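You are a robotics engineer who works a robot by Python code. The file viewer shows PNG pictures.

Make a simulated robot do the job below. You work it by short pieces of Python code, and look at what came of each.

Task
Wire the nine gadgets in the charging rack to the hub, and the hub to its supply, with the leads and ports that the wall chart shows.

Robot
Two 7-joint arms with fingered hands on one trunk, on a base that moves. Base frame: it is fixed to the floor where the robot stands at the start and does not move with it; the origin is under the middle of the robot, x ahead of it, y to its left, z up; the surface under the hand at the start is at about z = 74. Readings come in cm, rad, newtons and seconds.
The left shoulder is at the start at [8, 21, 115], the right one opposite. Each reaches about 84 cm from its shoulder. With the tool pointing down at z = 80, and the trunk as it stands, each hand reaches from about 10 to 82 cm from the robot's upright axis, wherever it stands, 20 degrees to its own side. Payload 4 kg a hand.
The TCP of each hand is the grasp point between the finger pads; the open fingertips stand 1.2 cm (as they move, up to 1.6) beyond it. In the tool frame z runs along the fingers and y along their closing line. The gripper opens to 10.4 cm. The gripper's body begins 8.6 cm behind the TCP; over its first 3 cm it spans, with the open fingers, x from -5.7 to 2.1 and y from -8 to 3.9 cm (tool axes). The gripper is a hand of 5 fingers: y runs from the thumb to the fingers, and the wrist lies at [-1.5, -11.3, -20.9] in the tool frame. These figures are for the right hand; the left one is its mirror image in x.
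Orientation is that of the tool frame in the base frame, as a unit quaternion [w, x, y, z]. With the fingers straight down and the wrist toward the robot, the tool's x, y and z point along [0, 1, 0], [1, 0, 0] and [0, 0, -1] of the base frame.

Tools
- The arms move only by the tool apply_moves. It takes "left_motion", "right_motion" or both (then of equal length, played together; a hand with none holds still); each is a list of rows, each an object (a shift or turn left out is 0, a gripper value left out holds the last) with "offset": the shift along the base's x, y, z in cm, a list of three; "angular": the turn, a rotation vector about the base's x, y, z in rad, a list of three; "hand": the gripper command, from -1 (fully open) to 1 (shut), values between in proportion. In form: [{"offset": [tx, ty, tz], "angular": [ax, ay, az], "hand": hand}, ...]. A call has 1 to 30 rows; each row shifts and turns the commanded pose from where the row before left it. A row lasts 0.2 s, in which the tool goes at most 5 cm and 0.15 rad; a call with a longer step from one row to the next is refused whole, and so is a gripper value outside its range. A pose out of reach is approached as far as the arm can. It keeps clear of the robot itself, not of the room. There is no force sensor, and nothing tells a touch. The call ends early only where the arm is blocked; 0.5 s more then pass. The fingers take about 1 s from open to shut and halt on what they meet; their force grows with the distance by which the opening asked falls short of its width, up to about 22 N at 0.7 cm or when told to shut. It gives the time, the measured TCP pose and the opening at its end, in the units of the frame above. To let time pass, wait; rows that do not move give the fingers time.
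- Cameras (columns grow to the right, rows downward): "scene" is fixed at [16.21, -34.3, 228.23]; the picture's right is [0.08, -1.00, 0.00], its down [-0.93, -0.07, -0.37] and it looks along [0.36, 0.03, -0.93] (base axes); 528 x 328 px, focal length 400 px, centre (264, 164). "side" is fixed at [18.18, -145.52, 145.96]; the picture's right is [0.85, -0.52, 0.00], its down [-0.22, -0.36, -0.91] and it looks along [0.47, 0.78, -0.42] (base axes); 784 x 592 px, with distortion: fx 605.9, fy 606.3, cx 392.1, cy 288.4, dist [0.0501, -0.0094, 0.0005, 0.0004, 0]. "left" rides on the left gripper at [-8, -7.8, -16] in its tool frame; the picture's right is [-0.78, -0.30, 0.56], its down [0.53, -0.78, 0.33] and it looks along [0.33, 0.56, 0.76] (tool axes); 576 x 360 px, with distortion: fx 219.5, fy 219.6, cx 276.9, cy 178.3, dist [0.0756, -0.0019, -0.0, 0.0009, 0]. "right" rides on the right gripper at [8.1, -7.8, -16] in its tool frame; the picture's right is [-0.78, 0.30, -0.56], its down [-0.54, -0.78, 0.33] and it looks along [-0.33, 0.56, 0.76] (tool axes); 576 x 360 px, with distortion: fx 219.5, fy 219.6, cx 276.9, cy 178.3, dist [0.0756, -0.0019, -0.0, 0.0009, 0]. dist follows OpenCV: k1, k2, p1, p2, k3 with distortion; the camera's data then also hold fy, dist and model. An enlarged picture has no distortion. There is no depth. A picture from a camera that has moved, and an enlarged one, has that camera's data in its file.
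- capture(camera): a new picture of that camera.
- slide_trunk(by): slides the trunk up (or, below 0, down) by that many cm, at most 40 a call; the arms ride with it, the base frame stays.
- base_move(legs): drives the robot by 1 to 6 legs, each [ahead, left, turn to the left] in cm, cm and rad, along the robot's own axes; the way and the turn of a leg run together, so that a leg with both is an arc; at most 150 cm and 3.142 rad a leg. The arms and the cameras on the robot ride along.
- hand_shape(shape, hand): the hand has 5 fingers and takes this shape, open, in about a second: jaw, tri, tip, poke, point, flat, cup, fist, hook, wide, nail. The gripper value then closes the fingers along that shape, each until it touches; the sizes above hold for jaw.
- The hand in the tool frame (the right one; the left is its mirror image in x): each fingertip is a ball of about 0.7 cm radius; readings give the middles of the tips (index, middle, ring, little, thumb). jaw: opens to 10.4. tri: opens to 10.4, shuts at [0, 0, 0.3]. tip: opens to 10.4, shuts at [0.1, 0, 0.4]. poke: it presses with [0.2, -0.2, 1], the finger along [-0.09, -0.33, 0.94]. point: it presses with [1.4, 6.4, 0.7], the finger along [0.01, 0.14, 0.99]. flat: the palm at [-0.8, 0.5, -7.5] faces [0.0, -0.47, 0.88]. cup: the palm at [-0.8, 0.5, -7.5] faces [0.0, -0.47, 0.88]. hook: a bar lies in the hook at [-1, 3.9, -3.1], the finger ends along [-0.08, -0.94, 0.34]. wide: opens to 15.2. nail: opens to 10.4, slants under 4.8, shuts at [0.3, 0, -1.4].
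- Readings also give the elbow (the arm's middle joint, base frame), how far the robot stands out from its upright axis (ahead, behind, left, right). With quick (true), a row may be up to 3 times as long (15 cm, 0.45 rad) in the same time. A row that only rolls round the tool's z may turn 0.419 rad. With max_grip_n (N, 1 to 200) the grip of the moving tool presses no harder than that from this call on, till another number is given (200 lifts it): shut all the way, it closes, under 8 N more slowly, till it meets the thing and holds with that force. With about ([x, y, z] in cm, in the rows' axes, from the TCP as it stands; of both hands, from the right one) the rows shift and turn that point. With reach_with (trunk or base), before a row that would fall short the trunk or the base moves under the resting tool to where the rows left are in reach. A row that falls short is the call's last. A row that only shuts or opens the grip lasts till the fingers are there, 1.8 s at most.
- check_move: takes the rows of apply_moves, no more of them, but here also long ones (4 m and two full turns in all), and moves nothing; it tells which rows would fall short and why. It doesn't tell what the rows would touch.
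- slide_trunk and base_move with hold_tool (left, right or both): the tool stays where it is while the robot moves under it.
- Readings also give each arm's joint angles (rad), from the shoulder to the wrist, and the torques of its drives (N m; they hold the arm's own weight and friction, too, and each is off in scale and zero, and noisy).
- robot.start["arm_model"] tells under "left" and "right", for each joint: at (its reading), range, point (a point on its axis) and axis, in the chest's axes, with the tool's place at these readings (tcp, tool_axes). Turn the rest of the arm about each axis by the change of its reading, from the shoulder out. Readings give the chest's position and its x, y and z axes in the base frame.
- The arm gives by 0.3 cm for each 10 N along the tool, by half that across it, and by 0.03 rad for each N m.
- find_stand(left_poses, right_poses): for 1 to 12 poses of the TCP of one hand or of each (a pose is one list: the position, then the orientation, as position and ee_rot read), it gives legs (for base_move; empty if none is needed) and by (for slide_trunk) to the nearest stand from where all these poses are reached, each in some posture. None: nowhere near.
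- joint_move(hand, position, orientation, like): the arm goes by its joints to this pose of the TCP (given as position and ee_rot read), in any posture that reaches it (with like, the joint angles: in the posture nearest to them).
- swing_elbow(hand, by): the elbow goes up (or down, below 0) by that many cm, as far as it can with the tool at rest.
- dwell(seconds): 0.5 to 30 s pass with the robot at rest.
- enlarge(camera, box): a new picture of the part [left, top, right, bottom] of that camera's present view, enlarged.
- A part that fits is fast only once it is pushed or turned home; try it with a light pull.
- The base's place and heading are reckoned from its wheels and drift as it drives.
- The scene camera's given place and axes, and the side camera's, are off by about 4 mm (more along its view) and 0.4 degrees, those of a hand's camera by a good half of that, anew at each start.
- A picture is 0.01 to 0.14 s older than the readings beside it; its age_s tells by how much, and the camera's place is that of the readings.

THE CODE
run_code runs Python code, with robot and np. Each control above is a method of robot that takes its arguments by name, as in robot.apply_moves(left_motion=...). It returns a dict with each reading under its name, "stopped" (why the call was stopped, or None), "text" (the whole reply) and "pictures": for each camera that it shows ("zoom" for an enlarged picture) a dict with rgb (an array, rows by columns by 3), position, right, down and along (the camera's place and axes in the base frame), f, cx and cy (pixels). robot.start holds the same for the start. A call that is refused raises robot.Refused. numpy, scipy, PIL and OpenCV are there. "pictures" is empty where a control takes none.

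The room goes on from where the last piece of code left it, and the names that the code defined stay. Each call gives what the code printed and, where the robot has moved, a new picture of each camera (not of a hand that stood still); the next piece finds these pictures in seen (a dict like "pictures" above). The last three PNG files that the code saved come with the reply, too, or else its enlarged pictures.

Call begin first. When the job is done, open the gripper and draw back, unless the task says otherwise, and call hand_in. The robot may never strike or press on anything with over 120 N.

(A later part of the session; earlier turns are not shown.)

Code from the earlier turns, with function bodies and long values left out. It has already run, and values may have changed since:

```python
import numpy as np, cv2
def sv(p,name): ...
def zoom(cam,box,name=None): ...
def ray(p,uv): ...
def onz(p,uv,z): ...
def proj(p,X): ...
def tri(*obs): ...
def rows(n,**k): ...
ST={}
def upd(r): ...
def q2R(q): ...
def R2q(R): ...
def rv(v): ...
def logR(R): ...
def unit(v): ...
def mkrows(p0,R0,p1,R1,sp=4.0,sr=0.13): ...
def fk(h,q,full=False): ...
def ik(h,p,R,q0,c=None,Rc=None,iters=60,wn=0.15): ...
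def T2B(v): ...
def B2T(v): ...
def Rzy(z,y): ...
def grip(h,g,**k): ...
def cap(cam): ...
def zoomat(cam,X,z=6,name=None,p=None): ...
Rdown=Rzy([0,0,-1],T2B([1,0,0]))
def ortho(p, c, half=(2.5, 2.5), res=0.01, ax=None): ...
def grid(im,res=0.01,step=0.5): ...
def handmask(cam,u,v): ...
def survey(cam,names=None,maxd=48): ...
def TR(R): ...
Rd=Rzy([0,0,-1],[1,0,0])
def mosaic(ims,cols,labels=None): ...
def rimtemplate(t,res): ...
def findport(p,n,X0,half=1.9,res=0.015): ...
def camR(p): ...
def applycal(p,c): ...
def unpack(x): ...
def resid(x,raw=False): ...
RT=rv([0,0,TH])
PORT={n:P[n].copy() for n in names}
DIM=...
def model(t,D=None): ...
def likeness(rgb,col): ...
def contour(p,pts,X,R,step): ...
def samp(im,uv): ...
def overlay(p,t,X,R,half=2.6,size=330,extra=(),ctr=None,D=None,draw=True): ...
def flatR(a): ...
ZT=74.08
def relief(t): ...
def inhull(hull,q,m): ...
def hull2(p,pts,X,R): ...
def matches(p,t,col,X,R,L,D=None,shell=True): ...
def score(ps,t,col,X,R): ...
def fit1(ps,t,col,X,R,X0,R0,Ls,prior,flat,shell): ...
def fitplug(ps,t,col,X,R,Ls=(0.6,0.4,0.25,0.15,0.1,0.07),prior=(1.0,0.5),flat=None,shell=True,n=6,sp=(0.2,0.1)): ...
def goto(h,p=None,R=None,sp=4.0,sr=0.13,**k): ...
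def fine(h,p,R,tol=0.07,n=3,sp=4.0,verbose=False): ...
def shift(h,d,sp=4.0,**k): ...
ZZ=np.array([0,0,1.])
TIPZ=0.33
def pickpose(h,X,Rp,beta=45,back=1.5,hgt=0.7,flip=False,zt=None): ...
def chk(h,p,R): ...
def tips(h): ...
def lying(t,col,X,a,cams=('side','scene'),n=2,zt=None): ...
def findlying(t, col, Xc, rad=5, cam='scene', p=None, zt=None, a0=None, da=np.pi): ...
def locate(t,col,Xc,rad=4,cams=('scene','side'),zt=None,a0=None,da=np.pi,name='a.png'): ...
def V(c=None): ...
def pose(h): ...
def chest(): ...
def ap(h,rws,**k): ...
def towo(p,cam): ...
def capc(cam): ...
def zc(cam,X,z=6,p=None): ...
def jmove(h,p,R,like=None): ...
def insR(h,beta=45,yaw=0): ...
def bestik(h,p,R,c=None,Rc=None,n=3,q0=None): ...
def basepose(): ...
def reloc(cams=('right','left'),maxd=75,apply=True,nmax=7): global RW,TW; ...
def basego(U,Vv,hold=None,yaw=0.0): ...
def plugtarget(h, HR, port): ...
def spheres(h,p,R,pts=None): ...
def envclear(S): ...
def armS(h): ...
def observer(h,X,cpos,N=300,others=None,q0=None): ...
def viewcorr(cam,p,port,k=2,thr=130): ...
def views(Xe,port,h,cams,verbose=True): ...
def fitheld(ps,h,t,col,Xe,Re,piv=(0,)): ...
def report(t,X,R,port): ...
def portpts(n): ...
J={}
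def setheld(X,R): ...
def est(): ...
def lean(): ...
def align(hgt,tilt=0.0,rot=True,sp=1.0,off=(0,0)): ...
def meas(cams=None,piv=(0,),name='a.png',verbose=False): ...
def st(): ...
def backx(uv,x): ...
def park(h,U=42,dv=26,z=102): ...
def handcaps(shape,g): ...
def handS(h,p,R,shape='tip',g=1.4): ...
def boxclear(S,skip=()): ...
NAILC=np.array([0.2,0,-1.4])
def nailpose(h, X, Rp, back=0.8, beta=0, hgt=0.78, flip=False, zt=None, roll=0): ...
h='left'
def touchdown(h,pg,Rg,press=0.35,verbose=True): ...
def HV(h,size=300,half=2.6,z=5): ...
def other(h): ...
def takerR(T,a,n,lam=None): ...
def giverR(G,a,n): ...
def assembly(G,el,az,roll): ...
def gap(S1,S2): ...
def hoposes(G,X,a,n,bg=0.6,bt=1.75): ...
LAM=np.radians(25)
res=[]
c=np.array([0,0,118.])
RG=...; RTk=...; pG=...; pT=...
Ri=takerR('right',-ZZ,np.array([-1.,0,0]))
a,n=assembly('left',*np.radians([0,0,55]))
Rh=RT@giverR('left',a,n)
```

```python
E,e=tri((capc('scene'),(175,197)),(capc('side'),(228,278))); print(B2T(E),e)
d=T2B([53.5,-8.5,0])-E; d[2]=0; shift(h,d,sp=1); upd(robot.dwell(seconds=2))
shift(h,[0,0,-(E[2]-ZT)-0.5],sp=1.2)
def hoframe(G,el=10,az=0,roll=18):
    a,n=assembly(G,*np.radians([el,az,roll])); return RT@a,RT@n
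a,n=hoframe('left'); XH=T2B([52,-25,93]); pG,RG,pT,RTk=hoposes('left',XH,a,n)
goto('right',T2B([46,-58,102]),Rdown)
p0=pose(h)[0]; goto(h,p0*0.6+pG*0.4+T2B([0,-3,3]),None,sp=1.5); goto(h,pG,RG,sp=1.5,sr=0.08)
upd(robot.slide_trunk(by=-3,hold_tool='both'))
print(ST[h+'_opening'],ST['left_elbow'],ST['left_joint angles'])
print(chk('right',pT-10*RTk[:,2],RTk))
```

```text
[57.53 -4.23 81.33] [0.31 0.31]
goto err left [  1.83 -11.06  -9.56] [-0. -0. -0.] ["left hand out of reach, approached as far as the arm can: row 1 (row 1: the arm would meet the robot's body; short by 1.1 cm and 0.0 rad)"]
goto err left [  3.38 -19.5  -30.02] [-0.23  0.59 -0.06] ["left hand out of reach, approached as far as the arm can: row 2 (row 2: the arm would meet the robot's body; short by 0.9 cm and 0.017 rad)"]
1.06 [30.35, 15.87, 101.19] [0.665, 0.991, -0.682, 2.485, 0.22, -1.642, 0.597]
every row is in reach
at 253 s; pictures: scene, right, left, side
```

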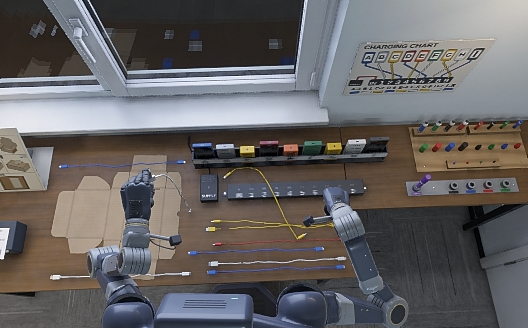

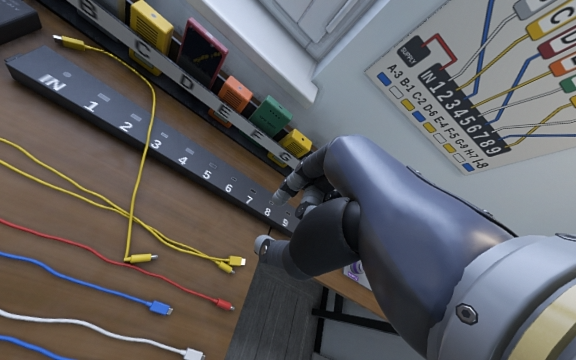

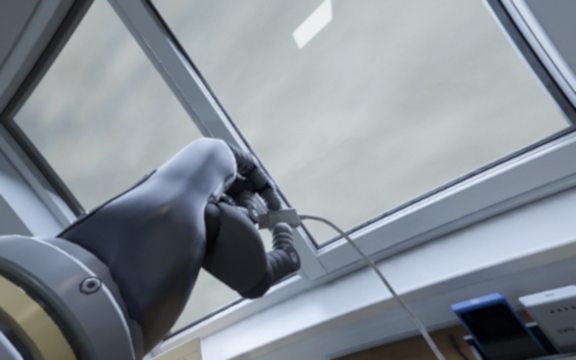

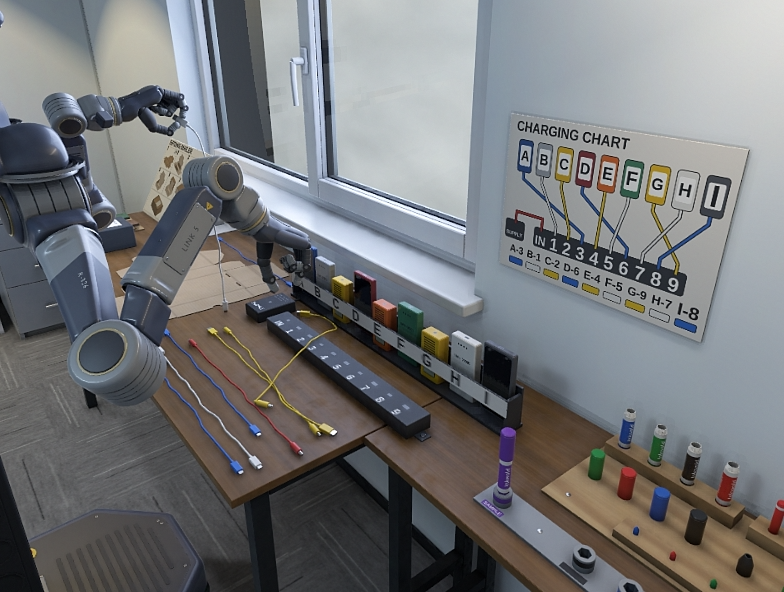

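```python
a1,n1=hoframe('left',0,0,30); Rv=giverR('left',a1,n1); print(chk(h,T2B([56,-9,115]),Rv))
goto(h,T2B([56,-9,115]),Rv,sp=1.5,sr=0.06); print(chk(h,pG,RG))
goto(h,pG,RG,sp=1.5,sr=0.08); print(ST[h+'_opening'],ST['left_elbow'],ST['left_joint angles'])
print(chk('right',pT-12*RTk[:,2],RTk)); goto('right',pT-12*RTk[:,2]+T2B([0,-4,4]),RTk); grip('right',0.55); print(ST['right_joint angles'],ST['right_elbow'],ST['right_opening'])
Rp=np.c_[np.cross(n,a),n,a]
ps=[zc(c,XH,6 if c!='left' else 4) for c in('left','right','side','scene')]
sv(np.hstack([overlay(p,'A',XH,Rp,half=3,size=300) for p in ps]),'a.png')
```

```text
every row is in reach
every row is in reach
1.13 [25.54, 5.39, 92.0] [0.328, 0.487, -1.262, 1.972, -0.262, -1.473, 1.082]
every row is in reach
[1.627, 0.197, -1.112, 2.121, 1.121, -1.723, 1.792] [17.43, -49.04, 89.46] 2.34
at 266 s; pictures: scene, right, left, side, a.png
```

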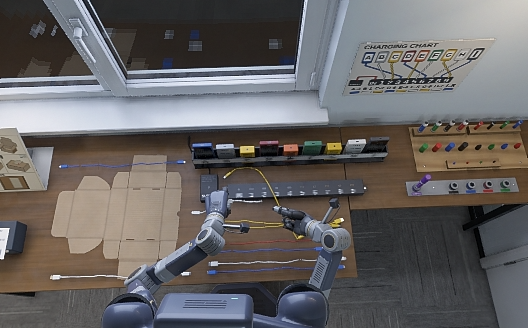

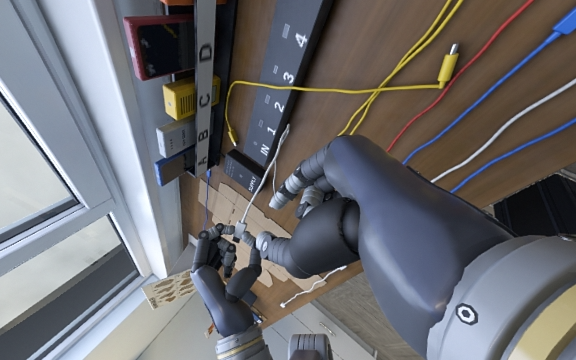

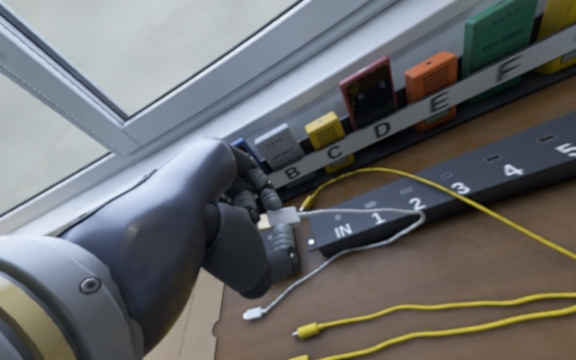

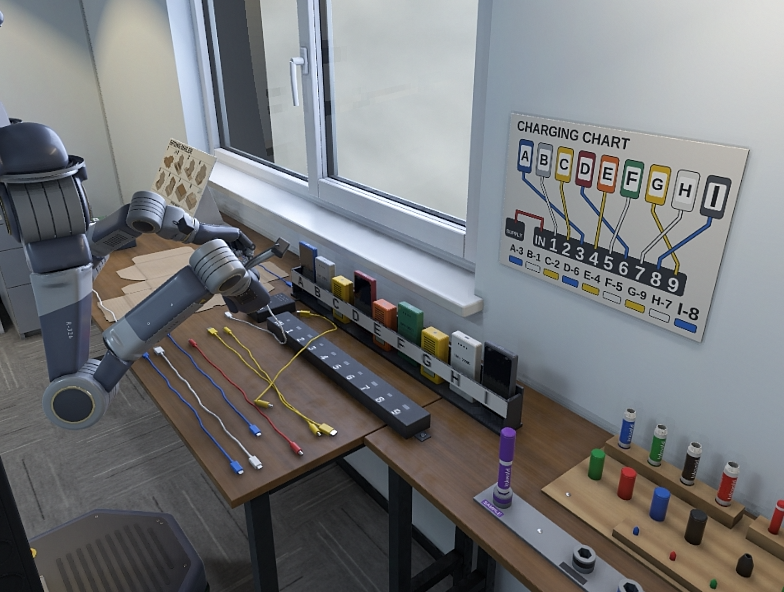

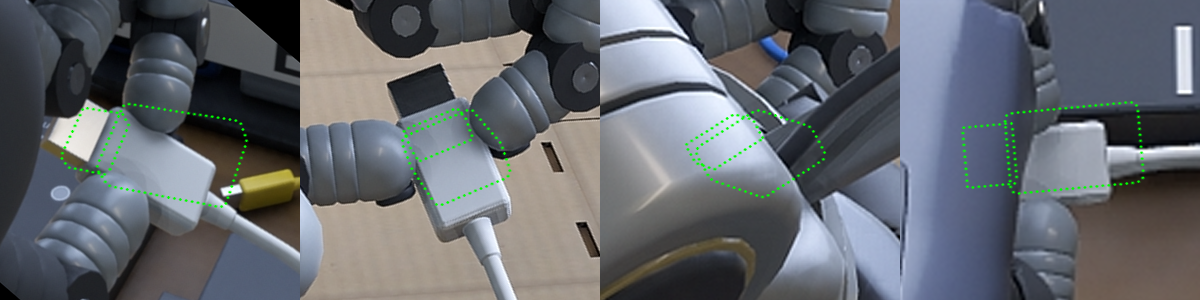

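```python
_like0=likeness
def likeness(rgb,col):
    if col!='white': return _like0(rgb,col)
    f=rgb.astype(np.float32)+4; s=f.sum(-1); sg=lambda x:1/(1+np.exp(-np.clip(x,-20,20)))
    return sg((s/3-105)/22)*sg((0.075-(f[...,2]-f[...,0])/s)/0.012)*sg(((f[...,2]-f[...,0])/s+0.012)/0.01)
def pinchc(h):
    p1,R1=pose(h); return p1+R1@(NAILC*[1 if h=='right' else -1,1,1] if ST[h+'_shape']=='nail' else [0,0,TIPZ])
def fitheld(ps,h,t,col,Xe,Re,piv=(0,),prior=(0.4,0.25),nn=None):
    p1,R1=pose(h); c=pinchc(h); best=None
    for a in piv:
        Q=rv(R1[:,1]*np.radians(a)); X,R,s=fitplug(ps,t,col,c+Q@(Xe-c),Q@Re,Ls=(0.4,0.3,0.2,0.13,0.1,0.07),prior=prior,n=nn or(3 if len(piv)>1 else 5),sp=(0.12,0.07))
        if best is None or s.sum()>best[2].sum(): best=(X,R,s)
    return best
ps=[zc(c,XH,6 if c!='left' else 4) for c in('left','right')]
X,R,s=fitheld(ps,'left','A','white',XH+0.3*a,Rp,piv=(-40,-25,-10,10,25,40)); print(s,B2T(X),RT.T@R, (X-pinchc('left'))@R)
sv(np.hstack([overlay(p,'A',X,R,half=3,size=300) for p in ps]+[overlay({**p,'rgb':np.repeat((p['Mwhite']*255).astype(np.uint8)[...,None],3,2)},'A',X,R,half=3,size=300) for p in ps]),'a.png')
```

```text
[33. 37.] [ 51.85 -24.78  93.39] [[-0.86  0.47 -0.21]
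 [-0.42 -0.4   0.81]
 [ 0.3   0.78  0.55]] [-0.08 -0.08  0.57]
at 266 s; pictures: a.png
```

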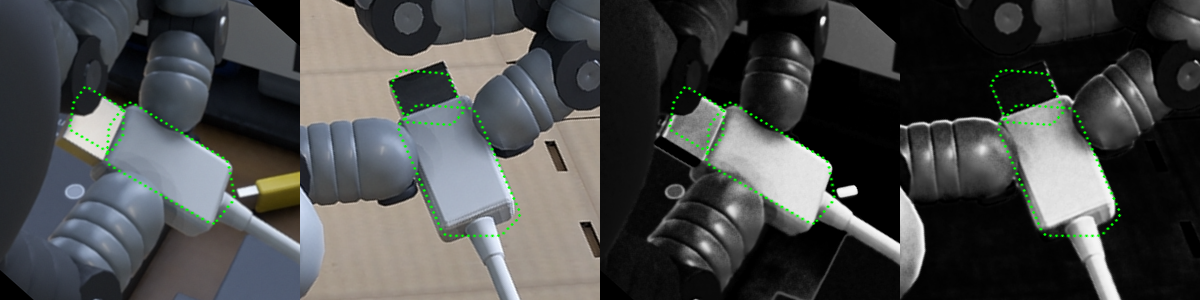

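```python
def shifted(p,o):
    q=dict(p); q['position']=p['position']+o[0]*p['pr']+o[1]*p['pd']; return q
def fit1(ps,t,col,X,R,X0,R0,Ls,prior,flat,shell,O):
    nf=len(ps); sig=np.repeat([p.get('free',1e-4) for p in ps],2); idx=[0,1,2,3,4,5]+[6+i for i in range(2*nf) if sig[i]>1e-3]; O=O.copy()
    for L in Ls:
        ms=[(i,m) for i,p in enumerate(ps) for m in matches(shifted(p,O[i]),t,col,X,R,L,None,shell) if len(m[0])]
        for it in range(4):
            def res(x):
                R2=rv(x[3:6])@R; O2=O+x[6:].reshape(-1,2)
                o=[((proj(ps[i],X+x[:3]+m[0]@R2.T-O2[i,0]*ps[i]['pr']-O2[i,1]*ps[i]['pd'])-m[1])*m[2]).sum(1)/m[4]/(L*0.3) for i,m in ms]
                pr=np.r_[(X+x[:3]-X0)/prior[0],logR(R2@R0.T)/prior[1],x[3:6]@R[:,2]*(100 if t=='B' else 0),O2.ravel()/sig]
                if flat is not None: pr=np.r_[pr,(X[2]+x[2]-flat)/0.002,R2[2,0]/0.001,R2[2,2]/0.001]
                return np.concatenate(o+[pr])
            E=np.eye(6+2*nf); r0=res(E[0]*0); Jm=np.stack([(res(E[i]*1e-4)-r0)/1e-4 for i in idx],1)
            w=np.concatenate([m[3]*min(1,m[4]/60) for i,m in ms]+[np.zeros(0)]); k=len(w); w=np.r_[w/(1+r0[:k]**2)**(0.5 if L>0.15 else 1),np.ones(len(r0)-k)]
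            x=np.zeros(6+2*nf); x[idx]=-np.linalg.solve(Jm.T@(Jm*w[:,None])+1e-6*np.eye(len(idx)),Jm.T@(w*r0)); X=X+x[:3]; R=rv(x[3:6])@R; O=O+x[6:].reshape(-1,2)
    return X,R,O
def prep(p,col,X):
    key='M'+col
    if key not in p: p[key]=likeness(cv2.GaussianBlur(p['rgb'],(0,0),0.7),col); p['F']=cv2.GaussianBlur(p['rgb'].astype(np.float32),(0,0),0.8)
    if 'pr' not in p: d=unit(X-p['position']); p['pr']=unit(np.cross(p['down'],d)); p['pd']=np.cross(d,p['pr'])
LASTO=[None]
def fitplug(ps,t,col,X,R,Ls=(0.6,0.4,0.25,0.15,0.1,0.07),prior=(1.0,0.5),flat=None,shell=True,n=6,sp=(0.2,0.1)):
    X0=np.array(X,float);R0=R.copy(); best=None; rg=np.random.default_rng(1); O0=np.zeros((len(ps),2))
    for p in ps: prep(p,col,X0)
    for k in range(n):
        fresh=k%2 or k==0
        Xs,Rs=(X0,R0) if k==0 else ((X0 if fresh else best[1])+rg.normal(0,sp[0],3),rv(rg.normal(0,sp[1],3)*([0,0,1] if flat else 1))@(R0 if fresh else best[2]))
        X1,R1,O=fit1(ps,t,col,Xs,Rs,X0,R0,Ls if fresh else Ls[-4:],prior,flat,shell,O0 if fresh else best[3]); s=score([shifted(p,o) for p,o in zip(ps,O)],t,col,X1,R1)
        if best is None or sum(s)>sum(best[0]): best=(s,X1,R1,O)
    LASTO[0]=best[3]
    return best[1],best[2],np.round(best[0])
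def fitheld(ps,h,t,col,Xe,Re,piv=(0,),prior=(0.4,0.25),nn=None):
    p1,R1=pose(h); c=pinchc(h); best=None
    for a in piv:
        Q=rv(R1[:,1]*np.radians(a)); X,R,s=fitplug(ps,t,col,c+Q@(Xe-c),Q@Re,Ls=(0.4,0.3,0.2,0.13,0.1,0.07),prior=prior,n=nn or(3 if len(piv)>1 else 5),sp=(0.12,0.07))
        if best is None or s.sum()>best[2].sum(): best=(X,R,s,LASTO[0])
    for p,o in zip(ps,best[3]): p['position']=shifted(p,o)['position']; p['off']=o
    return best[:3]
ps[0]['free']=0.3
X,R,s=fitheld(ps,'left','A','white',XH+0.3*a,Rp,piv=(-40,-25,25,40),prior=(0.4,0.15)); print(s,B2T(X),RT.T@R,(X-pinchc('left'))@R,ps[0]['off'])
im1=np.hstack([overlay(p,'A',X,R,half=3,size=300) for p in ps])
p1,R1=pose('left'); c=pinchc('left'); ax=np.cross(R[:,2],a); Q=rv(unit(ax)*np.arcsin(np.linalg.norm(ax))*0.85)
print(np.degrees(logR(Q)),chk('left',c+Q@(p1-c),Q@R1)); goto('left',c+Q@(p1-c),Q@R1,sp=1,sr=0.07); print(ST['left_joint angles'],ST['left_opening'])
ps=[zc(c,XH,6 if c!='left' else 4) for c in('left','right')]; ps[0]['free']=0.3
X,R,s=fitheld(ps,'left','A','white',c+Q@(X-c),Q@R,piv=(-15,0,15),prior=(0.4,0.15)); print(s,B2T(X),RT.T@R,(X-pinchc('left'))@R,ps[0]['off'])
sv(np.hstack([im1]+[overlay(p,'A',X,R,half=3,size=300) for p in ps]),'a.png')
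```

```text
[40. 71.] [ 51.85 -24.54  93.33] [[-0.96 -0.19 -0.2 ]
 [-0.05 -0.58  0.82]
 [-0.27  0.8   0.54]] [-0.   -0.29  0.73] [-0.18 -0.1 ]
[-36.13  -6.06 -10.47] every row is in reach
[1.36, 0.272, -1.857, 1.969, 0.333, -0.646, 0.815] 1.16
[39. 54.] [ 51.97 -24.65  92.93] [[-0.96 -0.26 -0.01]
 [-0.02  0.01  1.  ]
 [-0.26  0.96 -0.02]] [-0.03 -0.14  0.66] [-0.11 -0.09]
at 269 s; pictures: scene, left, side, a.png
```

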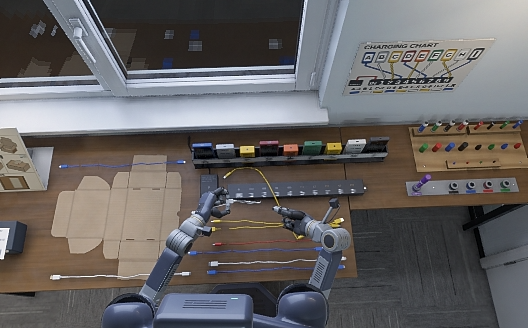

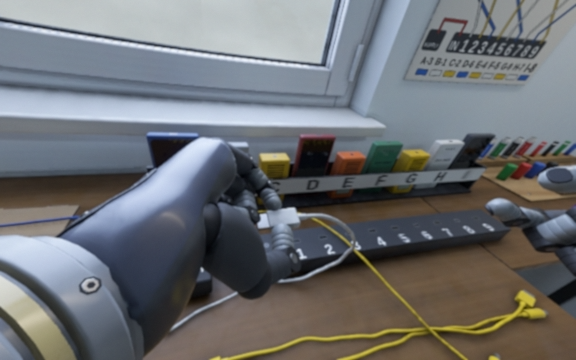

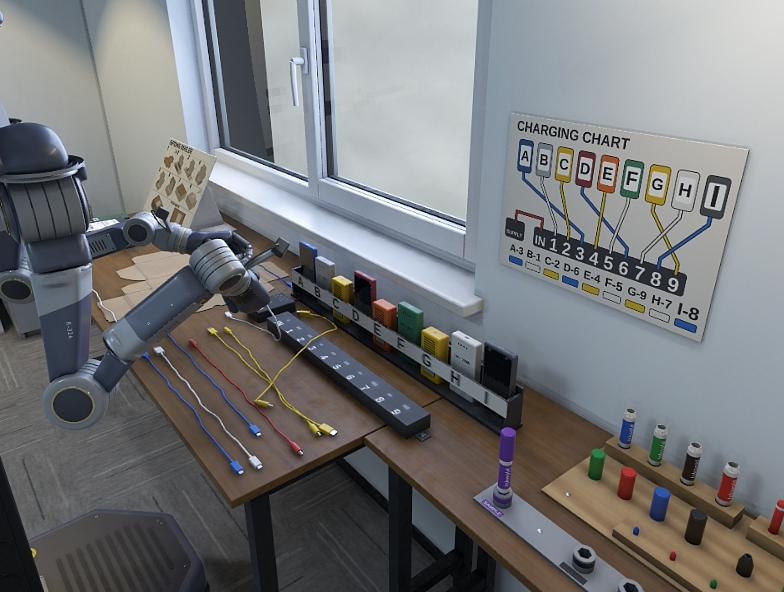

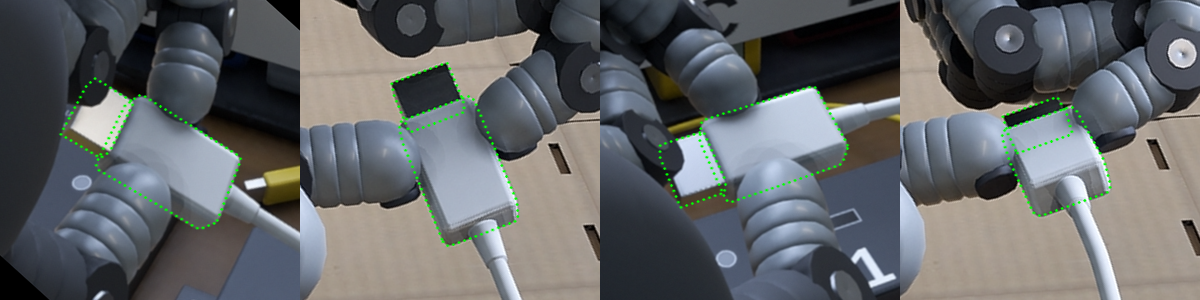

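```python
def takepose(T,X,R,bt=1.8,G=None):
    a=R[:,2]; n=R[:,1]*np.sign(R[:,1]@-pose(other(T))[1][:,2]); RTk=takerR(T,a,n); return X-bt*a-RTk@[0.05*(1 if T=='right' else -1),-0.05,TIPZ],RTk
pT,RTk=takepose('right',X,R); print('gap',gap(handS('left',*pose('left'),'nail',1.4),handS('right',pT,RTk,'tip',1.1)),chk('right',pT,RTk))
zt=RTk[:,2]
goto('right',pT-9*zt,RTk,sp=2); fine('right',pT-2*zt,RTk,n=1,sp=1.5)
ps=[zc(c,X,4) for c in('left','right')]; ps[0]['free']=0.3
X,R,s=fitheld(ps,'left','A','white',X,R,prior=(0.3,0.1),nn=3); print(s,B2T(X),ps[0]['off'])
pT,RTk=takepose('right',X,R); print(RTk.T@(pose('right')[0]-pT))
sv(np.hstack([overlay(p,'A',X,R,half=4,size=400,extra=tips('right')) for p in ps]),'a.png')
```

```text
gap 0.5691341921032771 every row is in reach
[34. 38.] [ 51.87 -24.68  92.89] [-0.08 -0.03]
[-0.1  -0.17 -1.91]
at 272 s; pictures: scene, right, side, a.png
```

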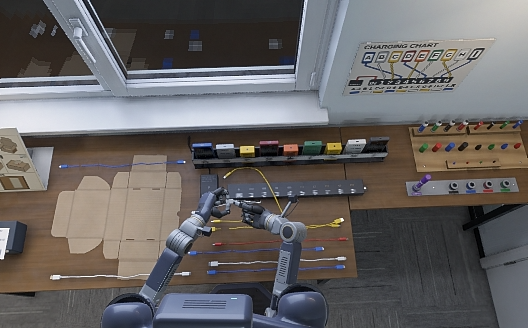

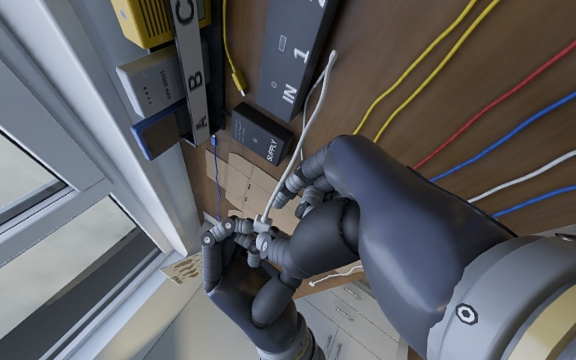

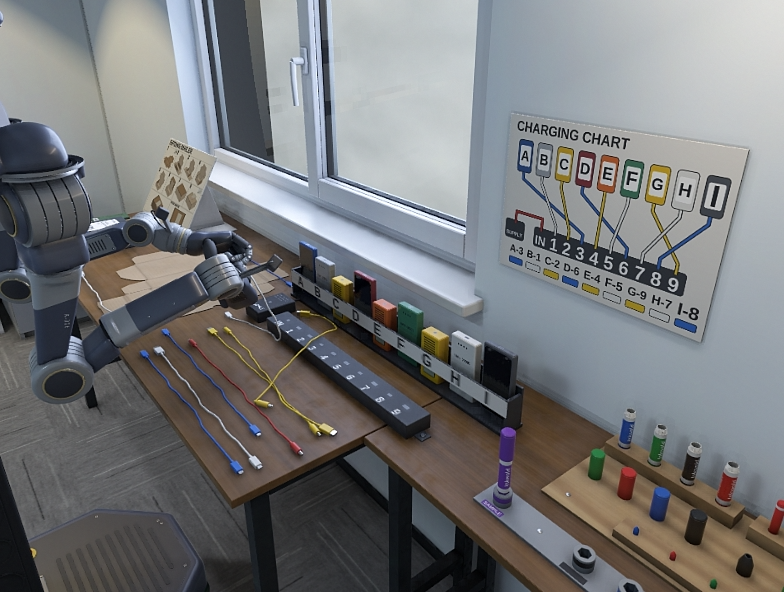

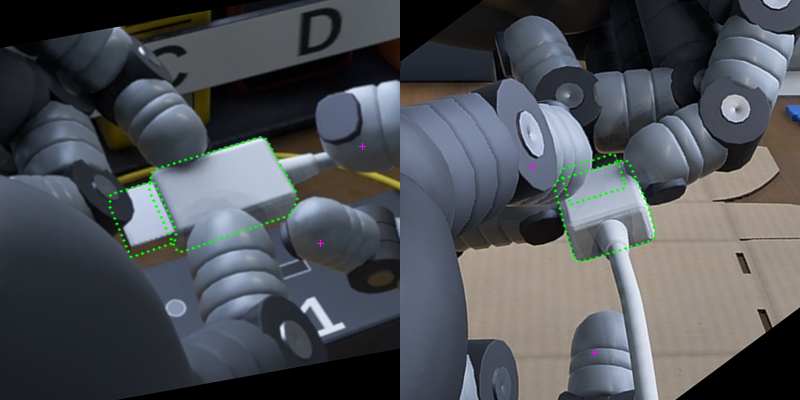

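```python
print(fine('right',pT,RTk,n=2,sp=0.8))
ims=[overlay(zc(c,X,4),'A',X,R,half=3,size=300,extra=tips('right')) for c in('left','right')]
grip('right',1.0,max_grip_n=7); upd(robot.dwell(seconds=0.5)); print(ST['right_opening'],ST['right_fingertips'],ST['left_opening'])
ims+=[overlay(zc(c,X,4),'A',X,R,half=3,size=300,extra=tips('right')) for c in('left','right')]
sv(np.hstack(ims),'a.png')
```

```text
[-0.01  0.12 -0.02]
0.6 [[0.08, 1.0, 0.41], [-0.82, -0.32, -5.67], [-2.38, -0.68, -6.31], [-3.63, -0.64, -6.9], [0.01, -0.89, 0.26]] 1.16
at 277 s; pictures: scene, right, side, a.png
```

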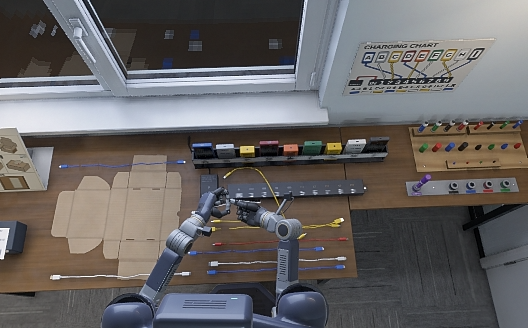

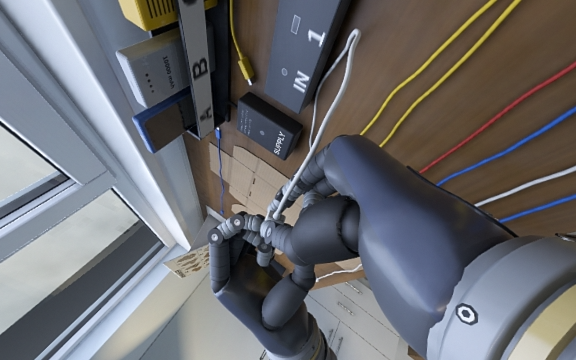

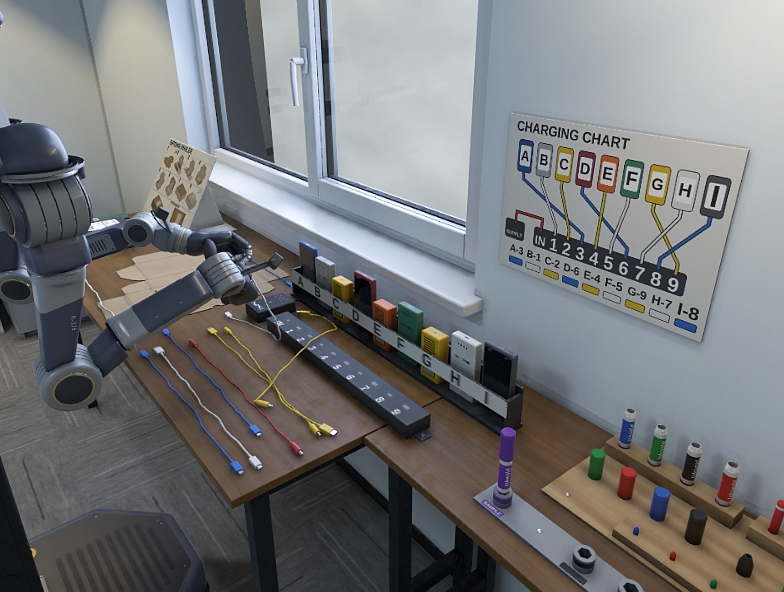

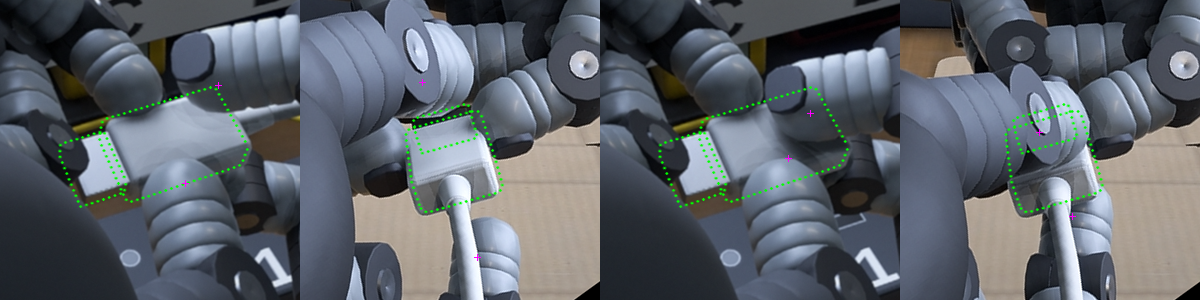

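```python
J.clear(); J.update(h='right',t='A',col='white',port='1',cams=('right','left','side','scene')); setheld(X,R)
grip('left',0.3); shift('left',R[:,2]*3-pose('left')[1][:,2]*1.0,sp=1.5); grip('right',1.0,max_grip_n=16); shift('left',R[:,2]*8+[0,0,3],sp=3)
def toport(hgt,via=None,sp=2.0):
    h=J['h']; X,R=est(); p1,R1=pose(h); Rn=takerR(h,-ZZ,T2B([-1,0,0]))@J['HR'] if J.get('mode','face')=='face' else insR(h,J['beta'],J['yaw'])@J['HR']
    z=-ZZ; x=T2B([0,1,0])*np.sign(Rn[:,0]@T2B([0,1,0])) if J['t']!='B' else unit([Rn[0,0],Rn[1,0],0])
    Rh=np.c_[x,np.cross(z,x),z]@J['HR'].T; ph=PORT[J['port']]+[0,0,DIM[J['t']]['sl']+hgt]-Rh@J['HX']
    if via is not None: ph=ph+T2B(via)
    c=chk(h,ph,Rh)
    if not c.startswith('every'): print(c); return False
    goto(h,ph,Rh,sp=sp,sr=0.1); return True
toport(10,via=[-4,0,0]) and toport(2.5); print(ST['right_opening'],ST['right_joint angles'],ST['right_elbow'])
def envclear(S):
    m=99
    for c,r in S:
        U,Vv,Z=B2T(c)
        for U0,Z0,V0 in((26,76,200),(55,84,-10),(70,95,-7),(82,200,200),(55,110,45)):
            dv=max(Vv-V0,0) if V0!=45 else max(V0-Vv,0)
            m=min(m,np.linalg.norm([max(U0-U,0),max(Z-Z0,0),dv])-r)
        m=min(m,np.linalg.norm([max(abs(U-60)-5,0),max(abs(Vv+97)-5,0),max(Z-90,0)])-r)
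    return m
ob=observer('left',PORT['1']+[0,0,1],PORT['1']+T2B([-14,28,13]),N=1500,q0=ST['left_joint angles'])
for o in ob[:3]: print(B2T(o[1]),(RT.T@o[2])[:,2],(RT.T@o[2])[:,1],o[3],o[4:])
```

```text
0.56 [0.876, 0.86, -1.538, 1.562, 0.709, -0.829, 0.89] [34.51, -60.78, 99.15]
[ 63.26 -14.51  90.57] [ 0.62 -0.61 -0.49] [ 0.15 -0.52  0.84] [ 1.    0.96 -1.84  1.26  0.2   0.7   0.52] (np.float64(3.802632405100879), 0.725591113094695)
[ 63.31 -14.03  92.46] [ 0.66 -0.58 -0.47] [ 0.12 -0.54  0.84] [ 1.03  0.99 -1.84  1.33  0.23  0.66  0.45] (np.float64(4.19488850742416), 0.7268102833210428)
[ 63.08 -16.21  90.79] [ 0.5  -0.73 -0.47] [ 0.2  -0.42  0.88] [ 0.92  0.95 -1.8   1.16  0.18  0.81  0.71] (np.float64(3.452255471713343), 0.7656182054735687)
at 288 s; pictures: scene, right, left, side
```

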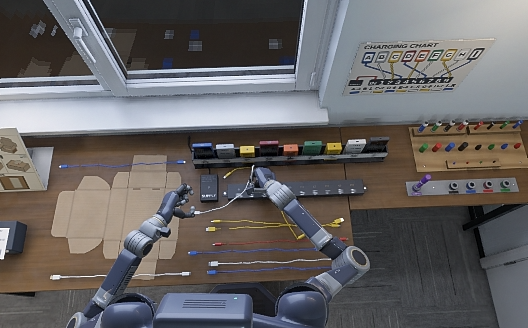

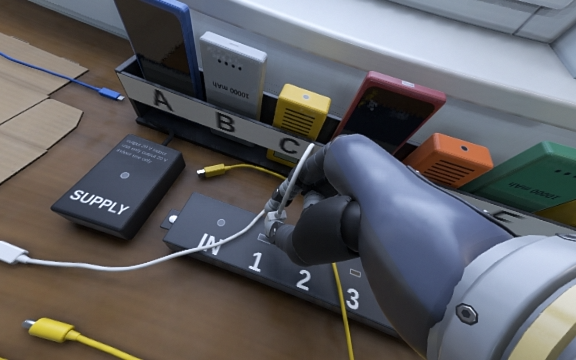

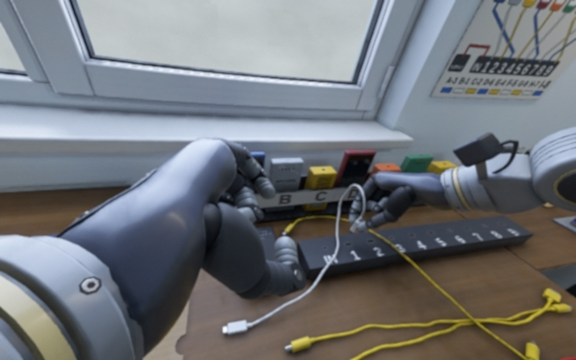

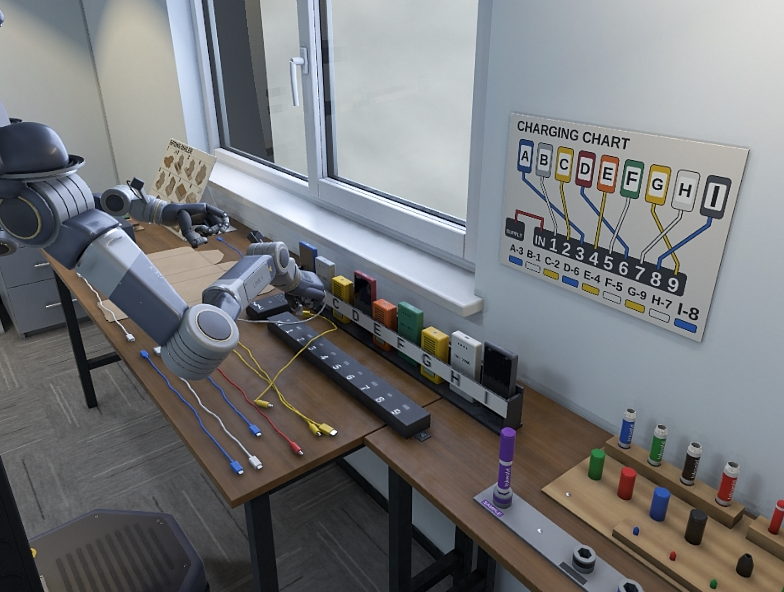

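```python
o=ob[1]; print(chk('left',o[1],o[2])); goto('left',o[1]+T2B([-3,3,2]),o[2]); print(B2T(capc('left')['position']))
def views(Xe,port,h,cams,verbose=True):
    ps=[]
    for c in cams:
        p=capc(c); dist=np.linalg.norm(Xe-p['position'])
        q=zc(c,Xe+[0,0,0.4],6 if dist>24 else 4,p)
        if c in('left','right'):
            o=viewcorr(c,p,port)
            if verbose: print(' ',c,[(n,B2T(e).round(2).tolist(),int(s)) for n,e,s in o])
            if o:
                w=np.array([s/(3+np.linalg.norm(PORT[n]-PORT[port])) for n,e,s in o]); q['position']=q['position']+(w@np.array([e for n,e,s in o]))/w.sum(); q['free']=0.012
            else: q['nocorr']=True; q['free']=0.3
        ps.append(q)
    return ps
a=meas(piv=(-15,0,15),verbose=True)
```

```text
every row is in reach
[43.06 -2.49 92.82]
  right [('IN', [0.04, 0.08, 0.03], 165)]
  left [('1', [-0.04, -0.1, 0.16], 164), ('IN', [-0.04, -0.12, 0.15], 163)]
[27. 50. 34. 19.] [] lean 25.8 open 0.56 tip-port [ 0.52 -0.14  2.63] tilt(U,V) [4.6 2.2] yaw 27.3
at 290 s; pictures: scene, left, side, a.png
```

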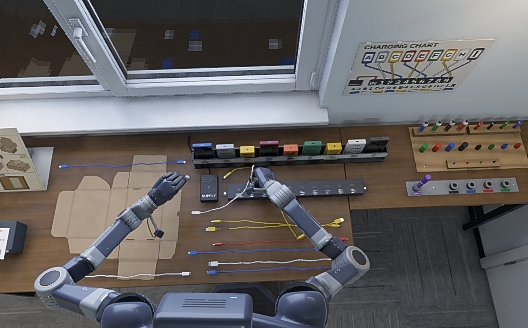

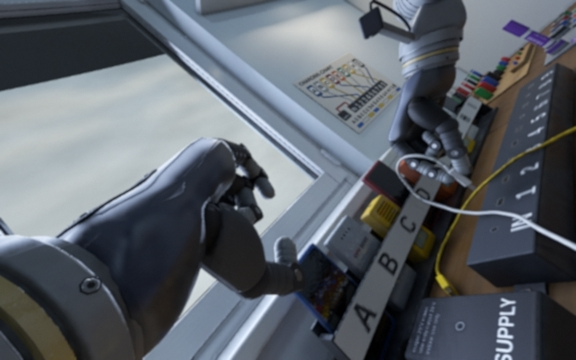

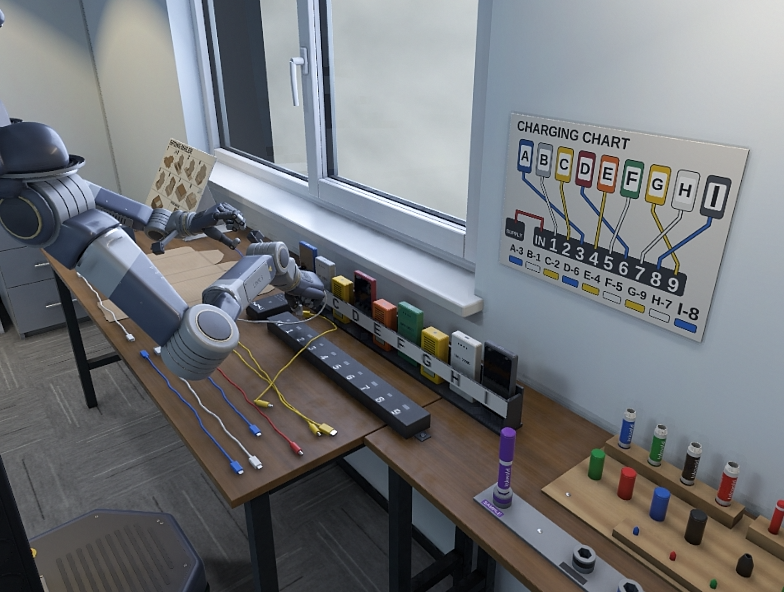

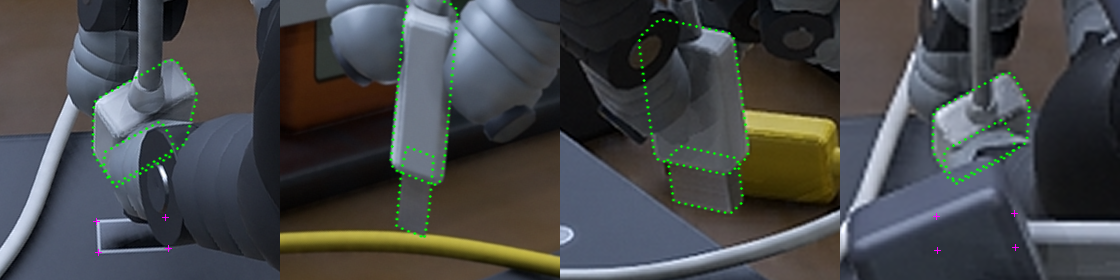

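```python
def pinchinfo():
    h=J['h']; X,R=est(); i,t_=tips(h); print('tips tool',ST[h+'_fingertips'][0],ST[h+'_fingertips'][4],'in plug',(i-X)@R,(t_-X)@R)
pinchinfo()
grip('right',1.0,max_grip_n=8); upd(robot.dwell(seconds=1)); a=meas(); pinchinfo()
```

```text
tips tool [0.39, 0.92, 0.36] [-0.27, -0.7, 0.23] in plug [-0.07 -0.73 -1.77] [-0.23  1.02 -1.74]
[27. 50. 30. 21.] [] lean 25.8 open 0.43 tip-port [ 0.17 -0.34  2.55] tilt(U,V) [-0.  -0.5] yaw 11.6
tips tool [0.08, 0.95, 0.37] [-0.21, -0.79, 0.21] in plug [-0.03 -0.79 -1.77] [-0.06  0.98 -1.78]
at 292 s; pictures: scene, side, a.png
```

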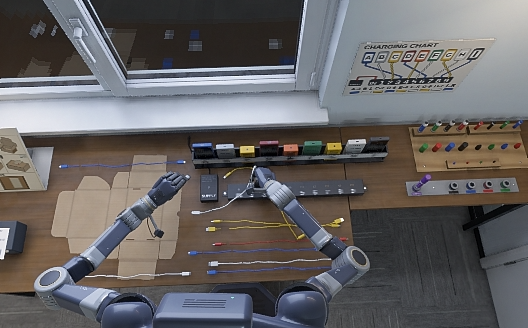

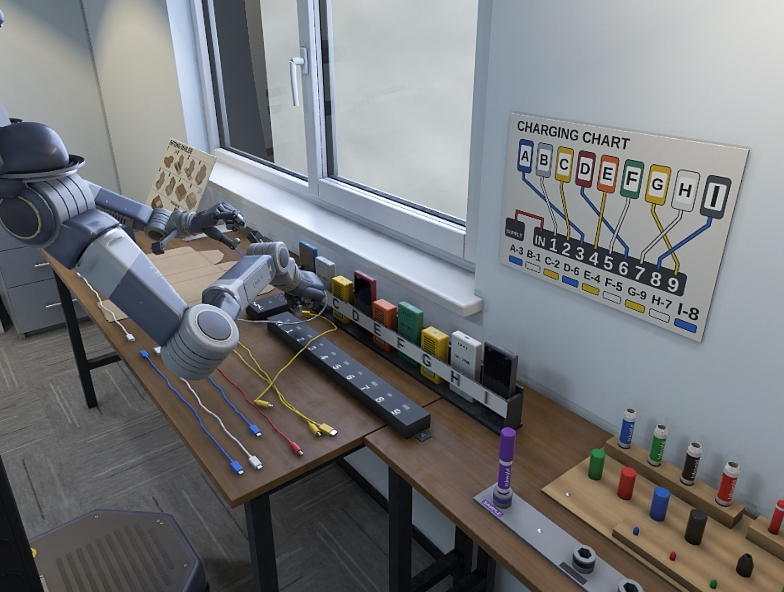

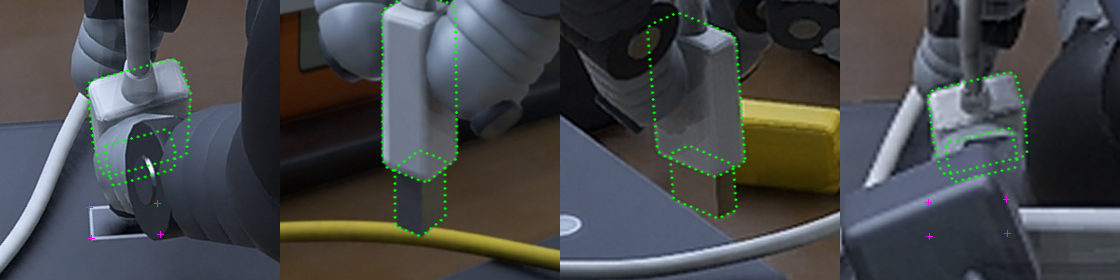

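```python
align(1.0); a=meas()
align(0.35); b=meas(); sv(np.vstack([a,b]),'a.png')
```

```text
[27. 55. 26. 11.] [] lean 26.3 open 0.43 tip-port [ 0.06 -0.04  0.97] tilt(U,V) [ 0.1 -0.2] yaw 0.5
[30. 51. 32. 12.] [] lean 26.2 open 0.43 tip-port [-0.05 -0.01  0.28] tilt(U,V) [-0.7 -0.1] yaw 0.1
at 294 s; pictures: scene, right, side, a.png
```

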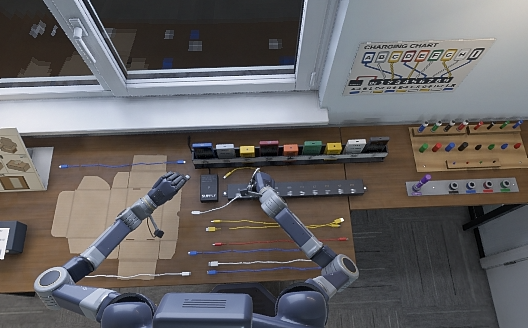

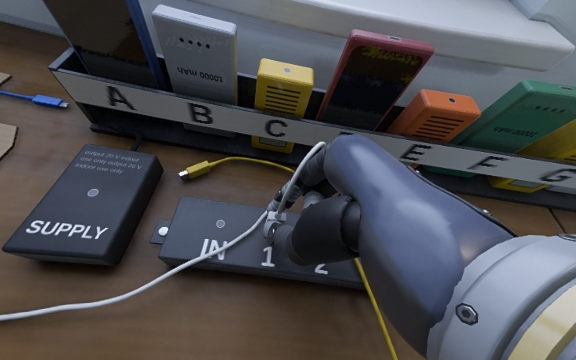

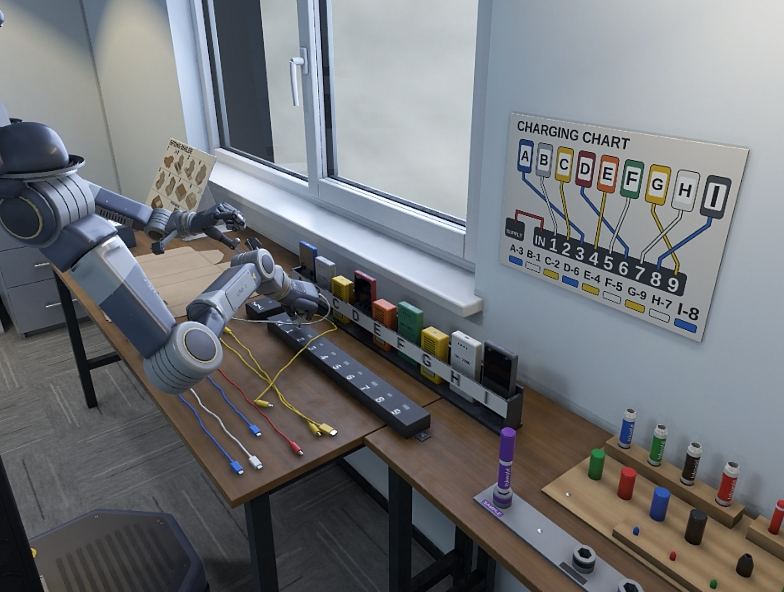

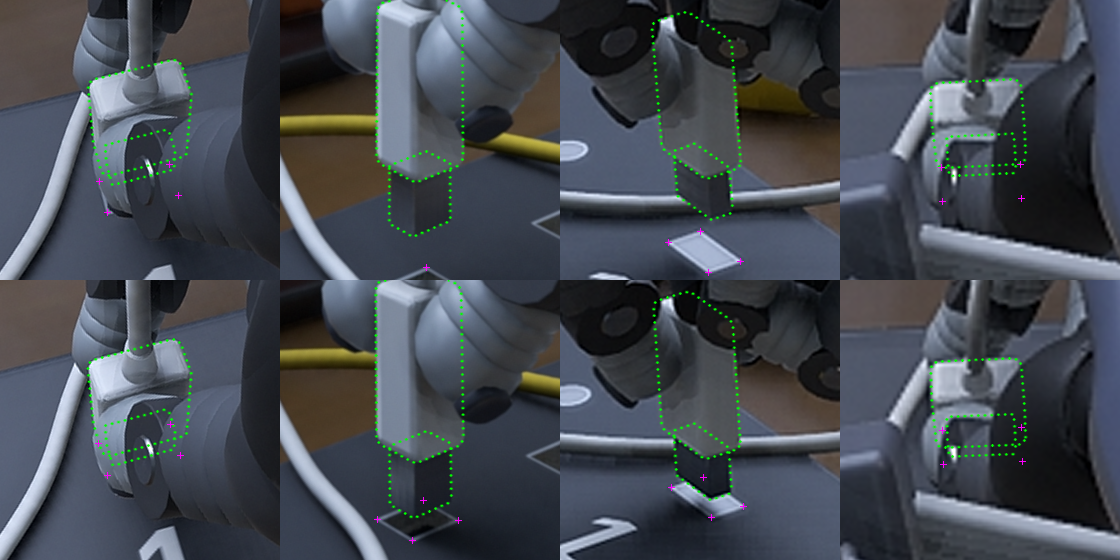

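```python
h='right'; st(); shift(h,T2B([0.04,0,-0.6]),sp=0.2); st(); a=meas(cams=('right','left','side'))
tip=J['X']+J['R'][:,2]*0.9
if tip[2]-PORT['1'][2]<-0.12:
    shift(h,[0,0,-0.4],sp=0.2); st(); b=meas(cams=('right','left','side')); sv(np.vstack([a,b]),'a.png')
```

```text
tcp [0.09 0.05 3.16] tq [-1.71, 7.64, 3.81, 4.06, -0.37, 0.82, 0.13] open 0.43
  tcp [-0.12  0.13  2.87] tq [-1.22, 7.26, 2.28, 3.51, -0.16, 0.09, -0.02] open 0.44
[28. 54. 28.] [] lean 26.2 open 0.44 tip-port [ 0.02 -0.07 -0.15] tilt(U,V) [ 2.2 -1.9] yaw -0.3
  tcp [-0.11  0.11  2.62] tq [-1.27, 6.44, 2.08, 2.32, -0.21, -0.18, -0.02] open 0.47
[30. 43. 16.] [] lean 26.4 open 0.47 tip-port [ 0.03 -0.04 -0.36] tilt(U,V) [ 1.7 -1. ] yaw -0.9
at 296 s; pictures: scene, right, side, a.png
```

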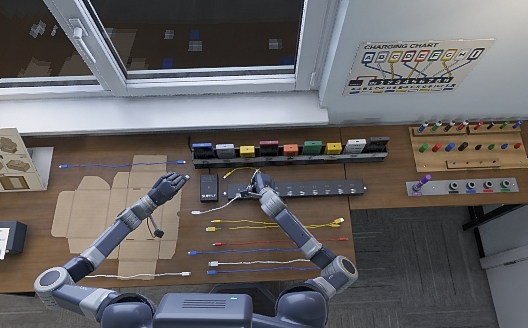

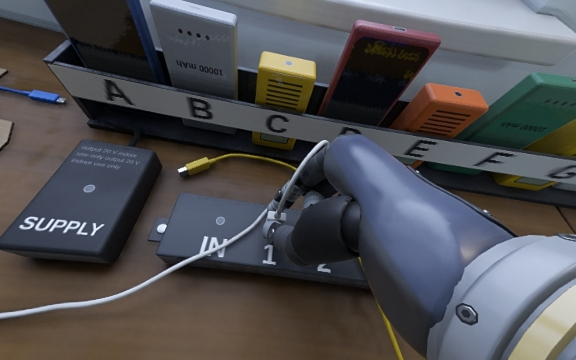

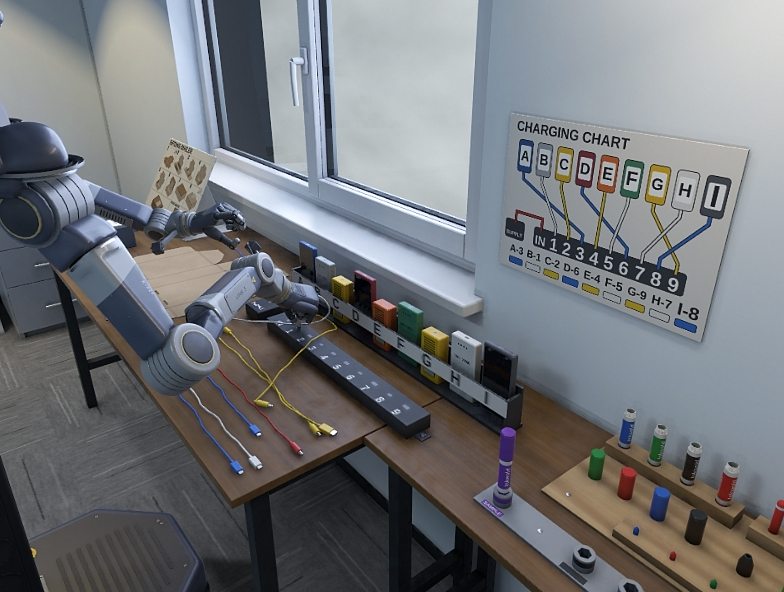

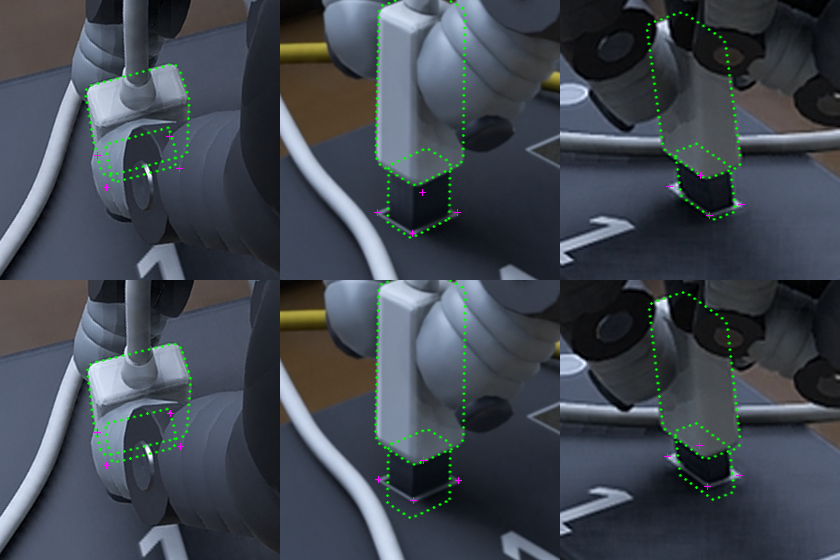

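```python
ims=[]
for i in range(3):
    shift(h,[0,0,-0.3],sp=0.15); st(); ims.append(meas(cams=('right','left','side')))
    X,R=J['X'],J['R']
    if X[2]-PORT['1'][2]<0.05: break
pinchinfo(); sv(np.vstack(ims),'a.png')
```

```text
tcp [-0.33  0.15  2.46] tq [-1.16, 6.28, 1.28, 1.84, -0.04, -0.43, 0.02] open 0.5
[28. 41. 14.] [] lean 26.4 open 0.5 tip-port [ 0.01 -0.02 -0.45] tilt(U,V) [ 1.4 -3.4] yaw -0.9
  tcp [-0.2   0.17  1.79] tq [-0.96, 6.47, 2.81, 3.38, -0.38, 0.4, 0.08] open 0.51
[29. 33.  4.] [] lean 26.2 open 0.51 tip-port [ 0.01 -0.02 -0.7 ] tilt(U,V) [ 1.5 -4. ] yaw -0.3
  tcp [-0.13  0.27  1.56] tq [-1.16, 6.31, 2.14, 2.58, -0.13, 0.08, -0.06] open 0.49
[23. 33.  6.] [] lean 26.4 open 0.49 tip-port [-0.    0.01 -0.69] tilt(U,V) [ 1.5 -5.3] yaw -0.0
tips tool [0.16, 0.61, 0.26] [0.01, -0.52, 0.2] in plug [-0.19 -0.58 -1.2 ] [-0.27  0.56 -1.22]
at 299 s; pictures: scene, right, side, a.png
```

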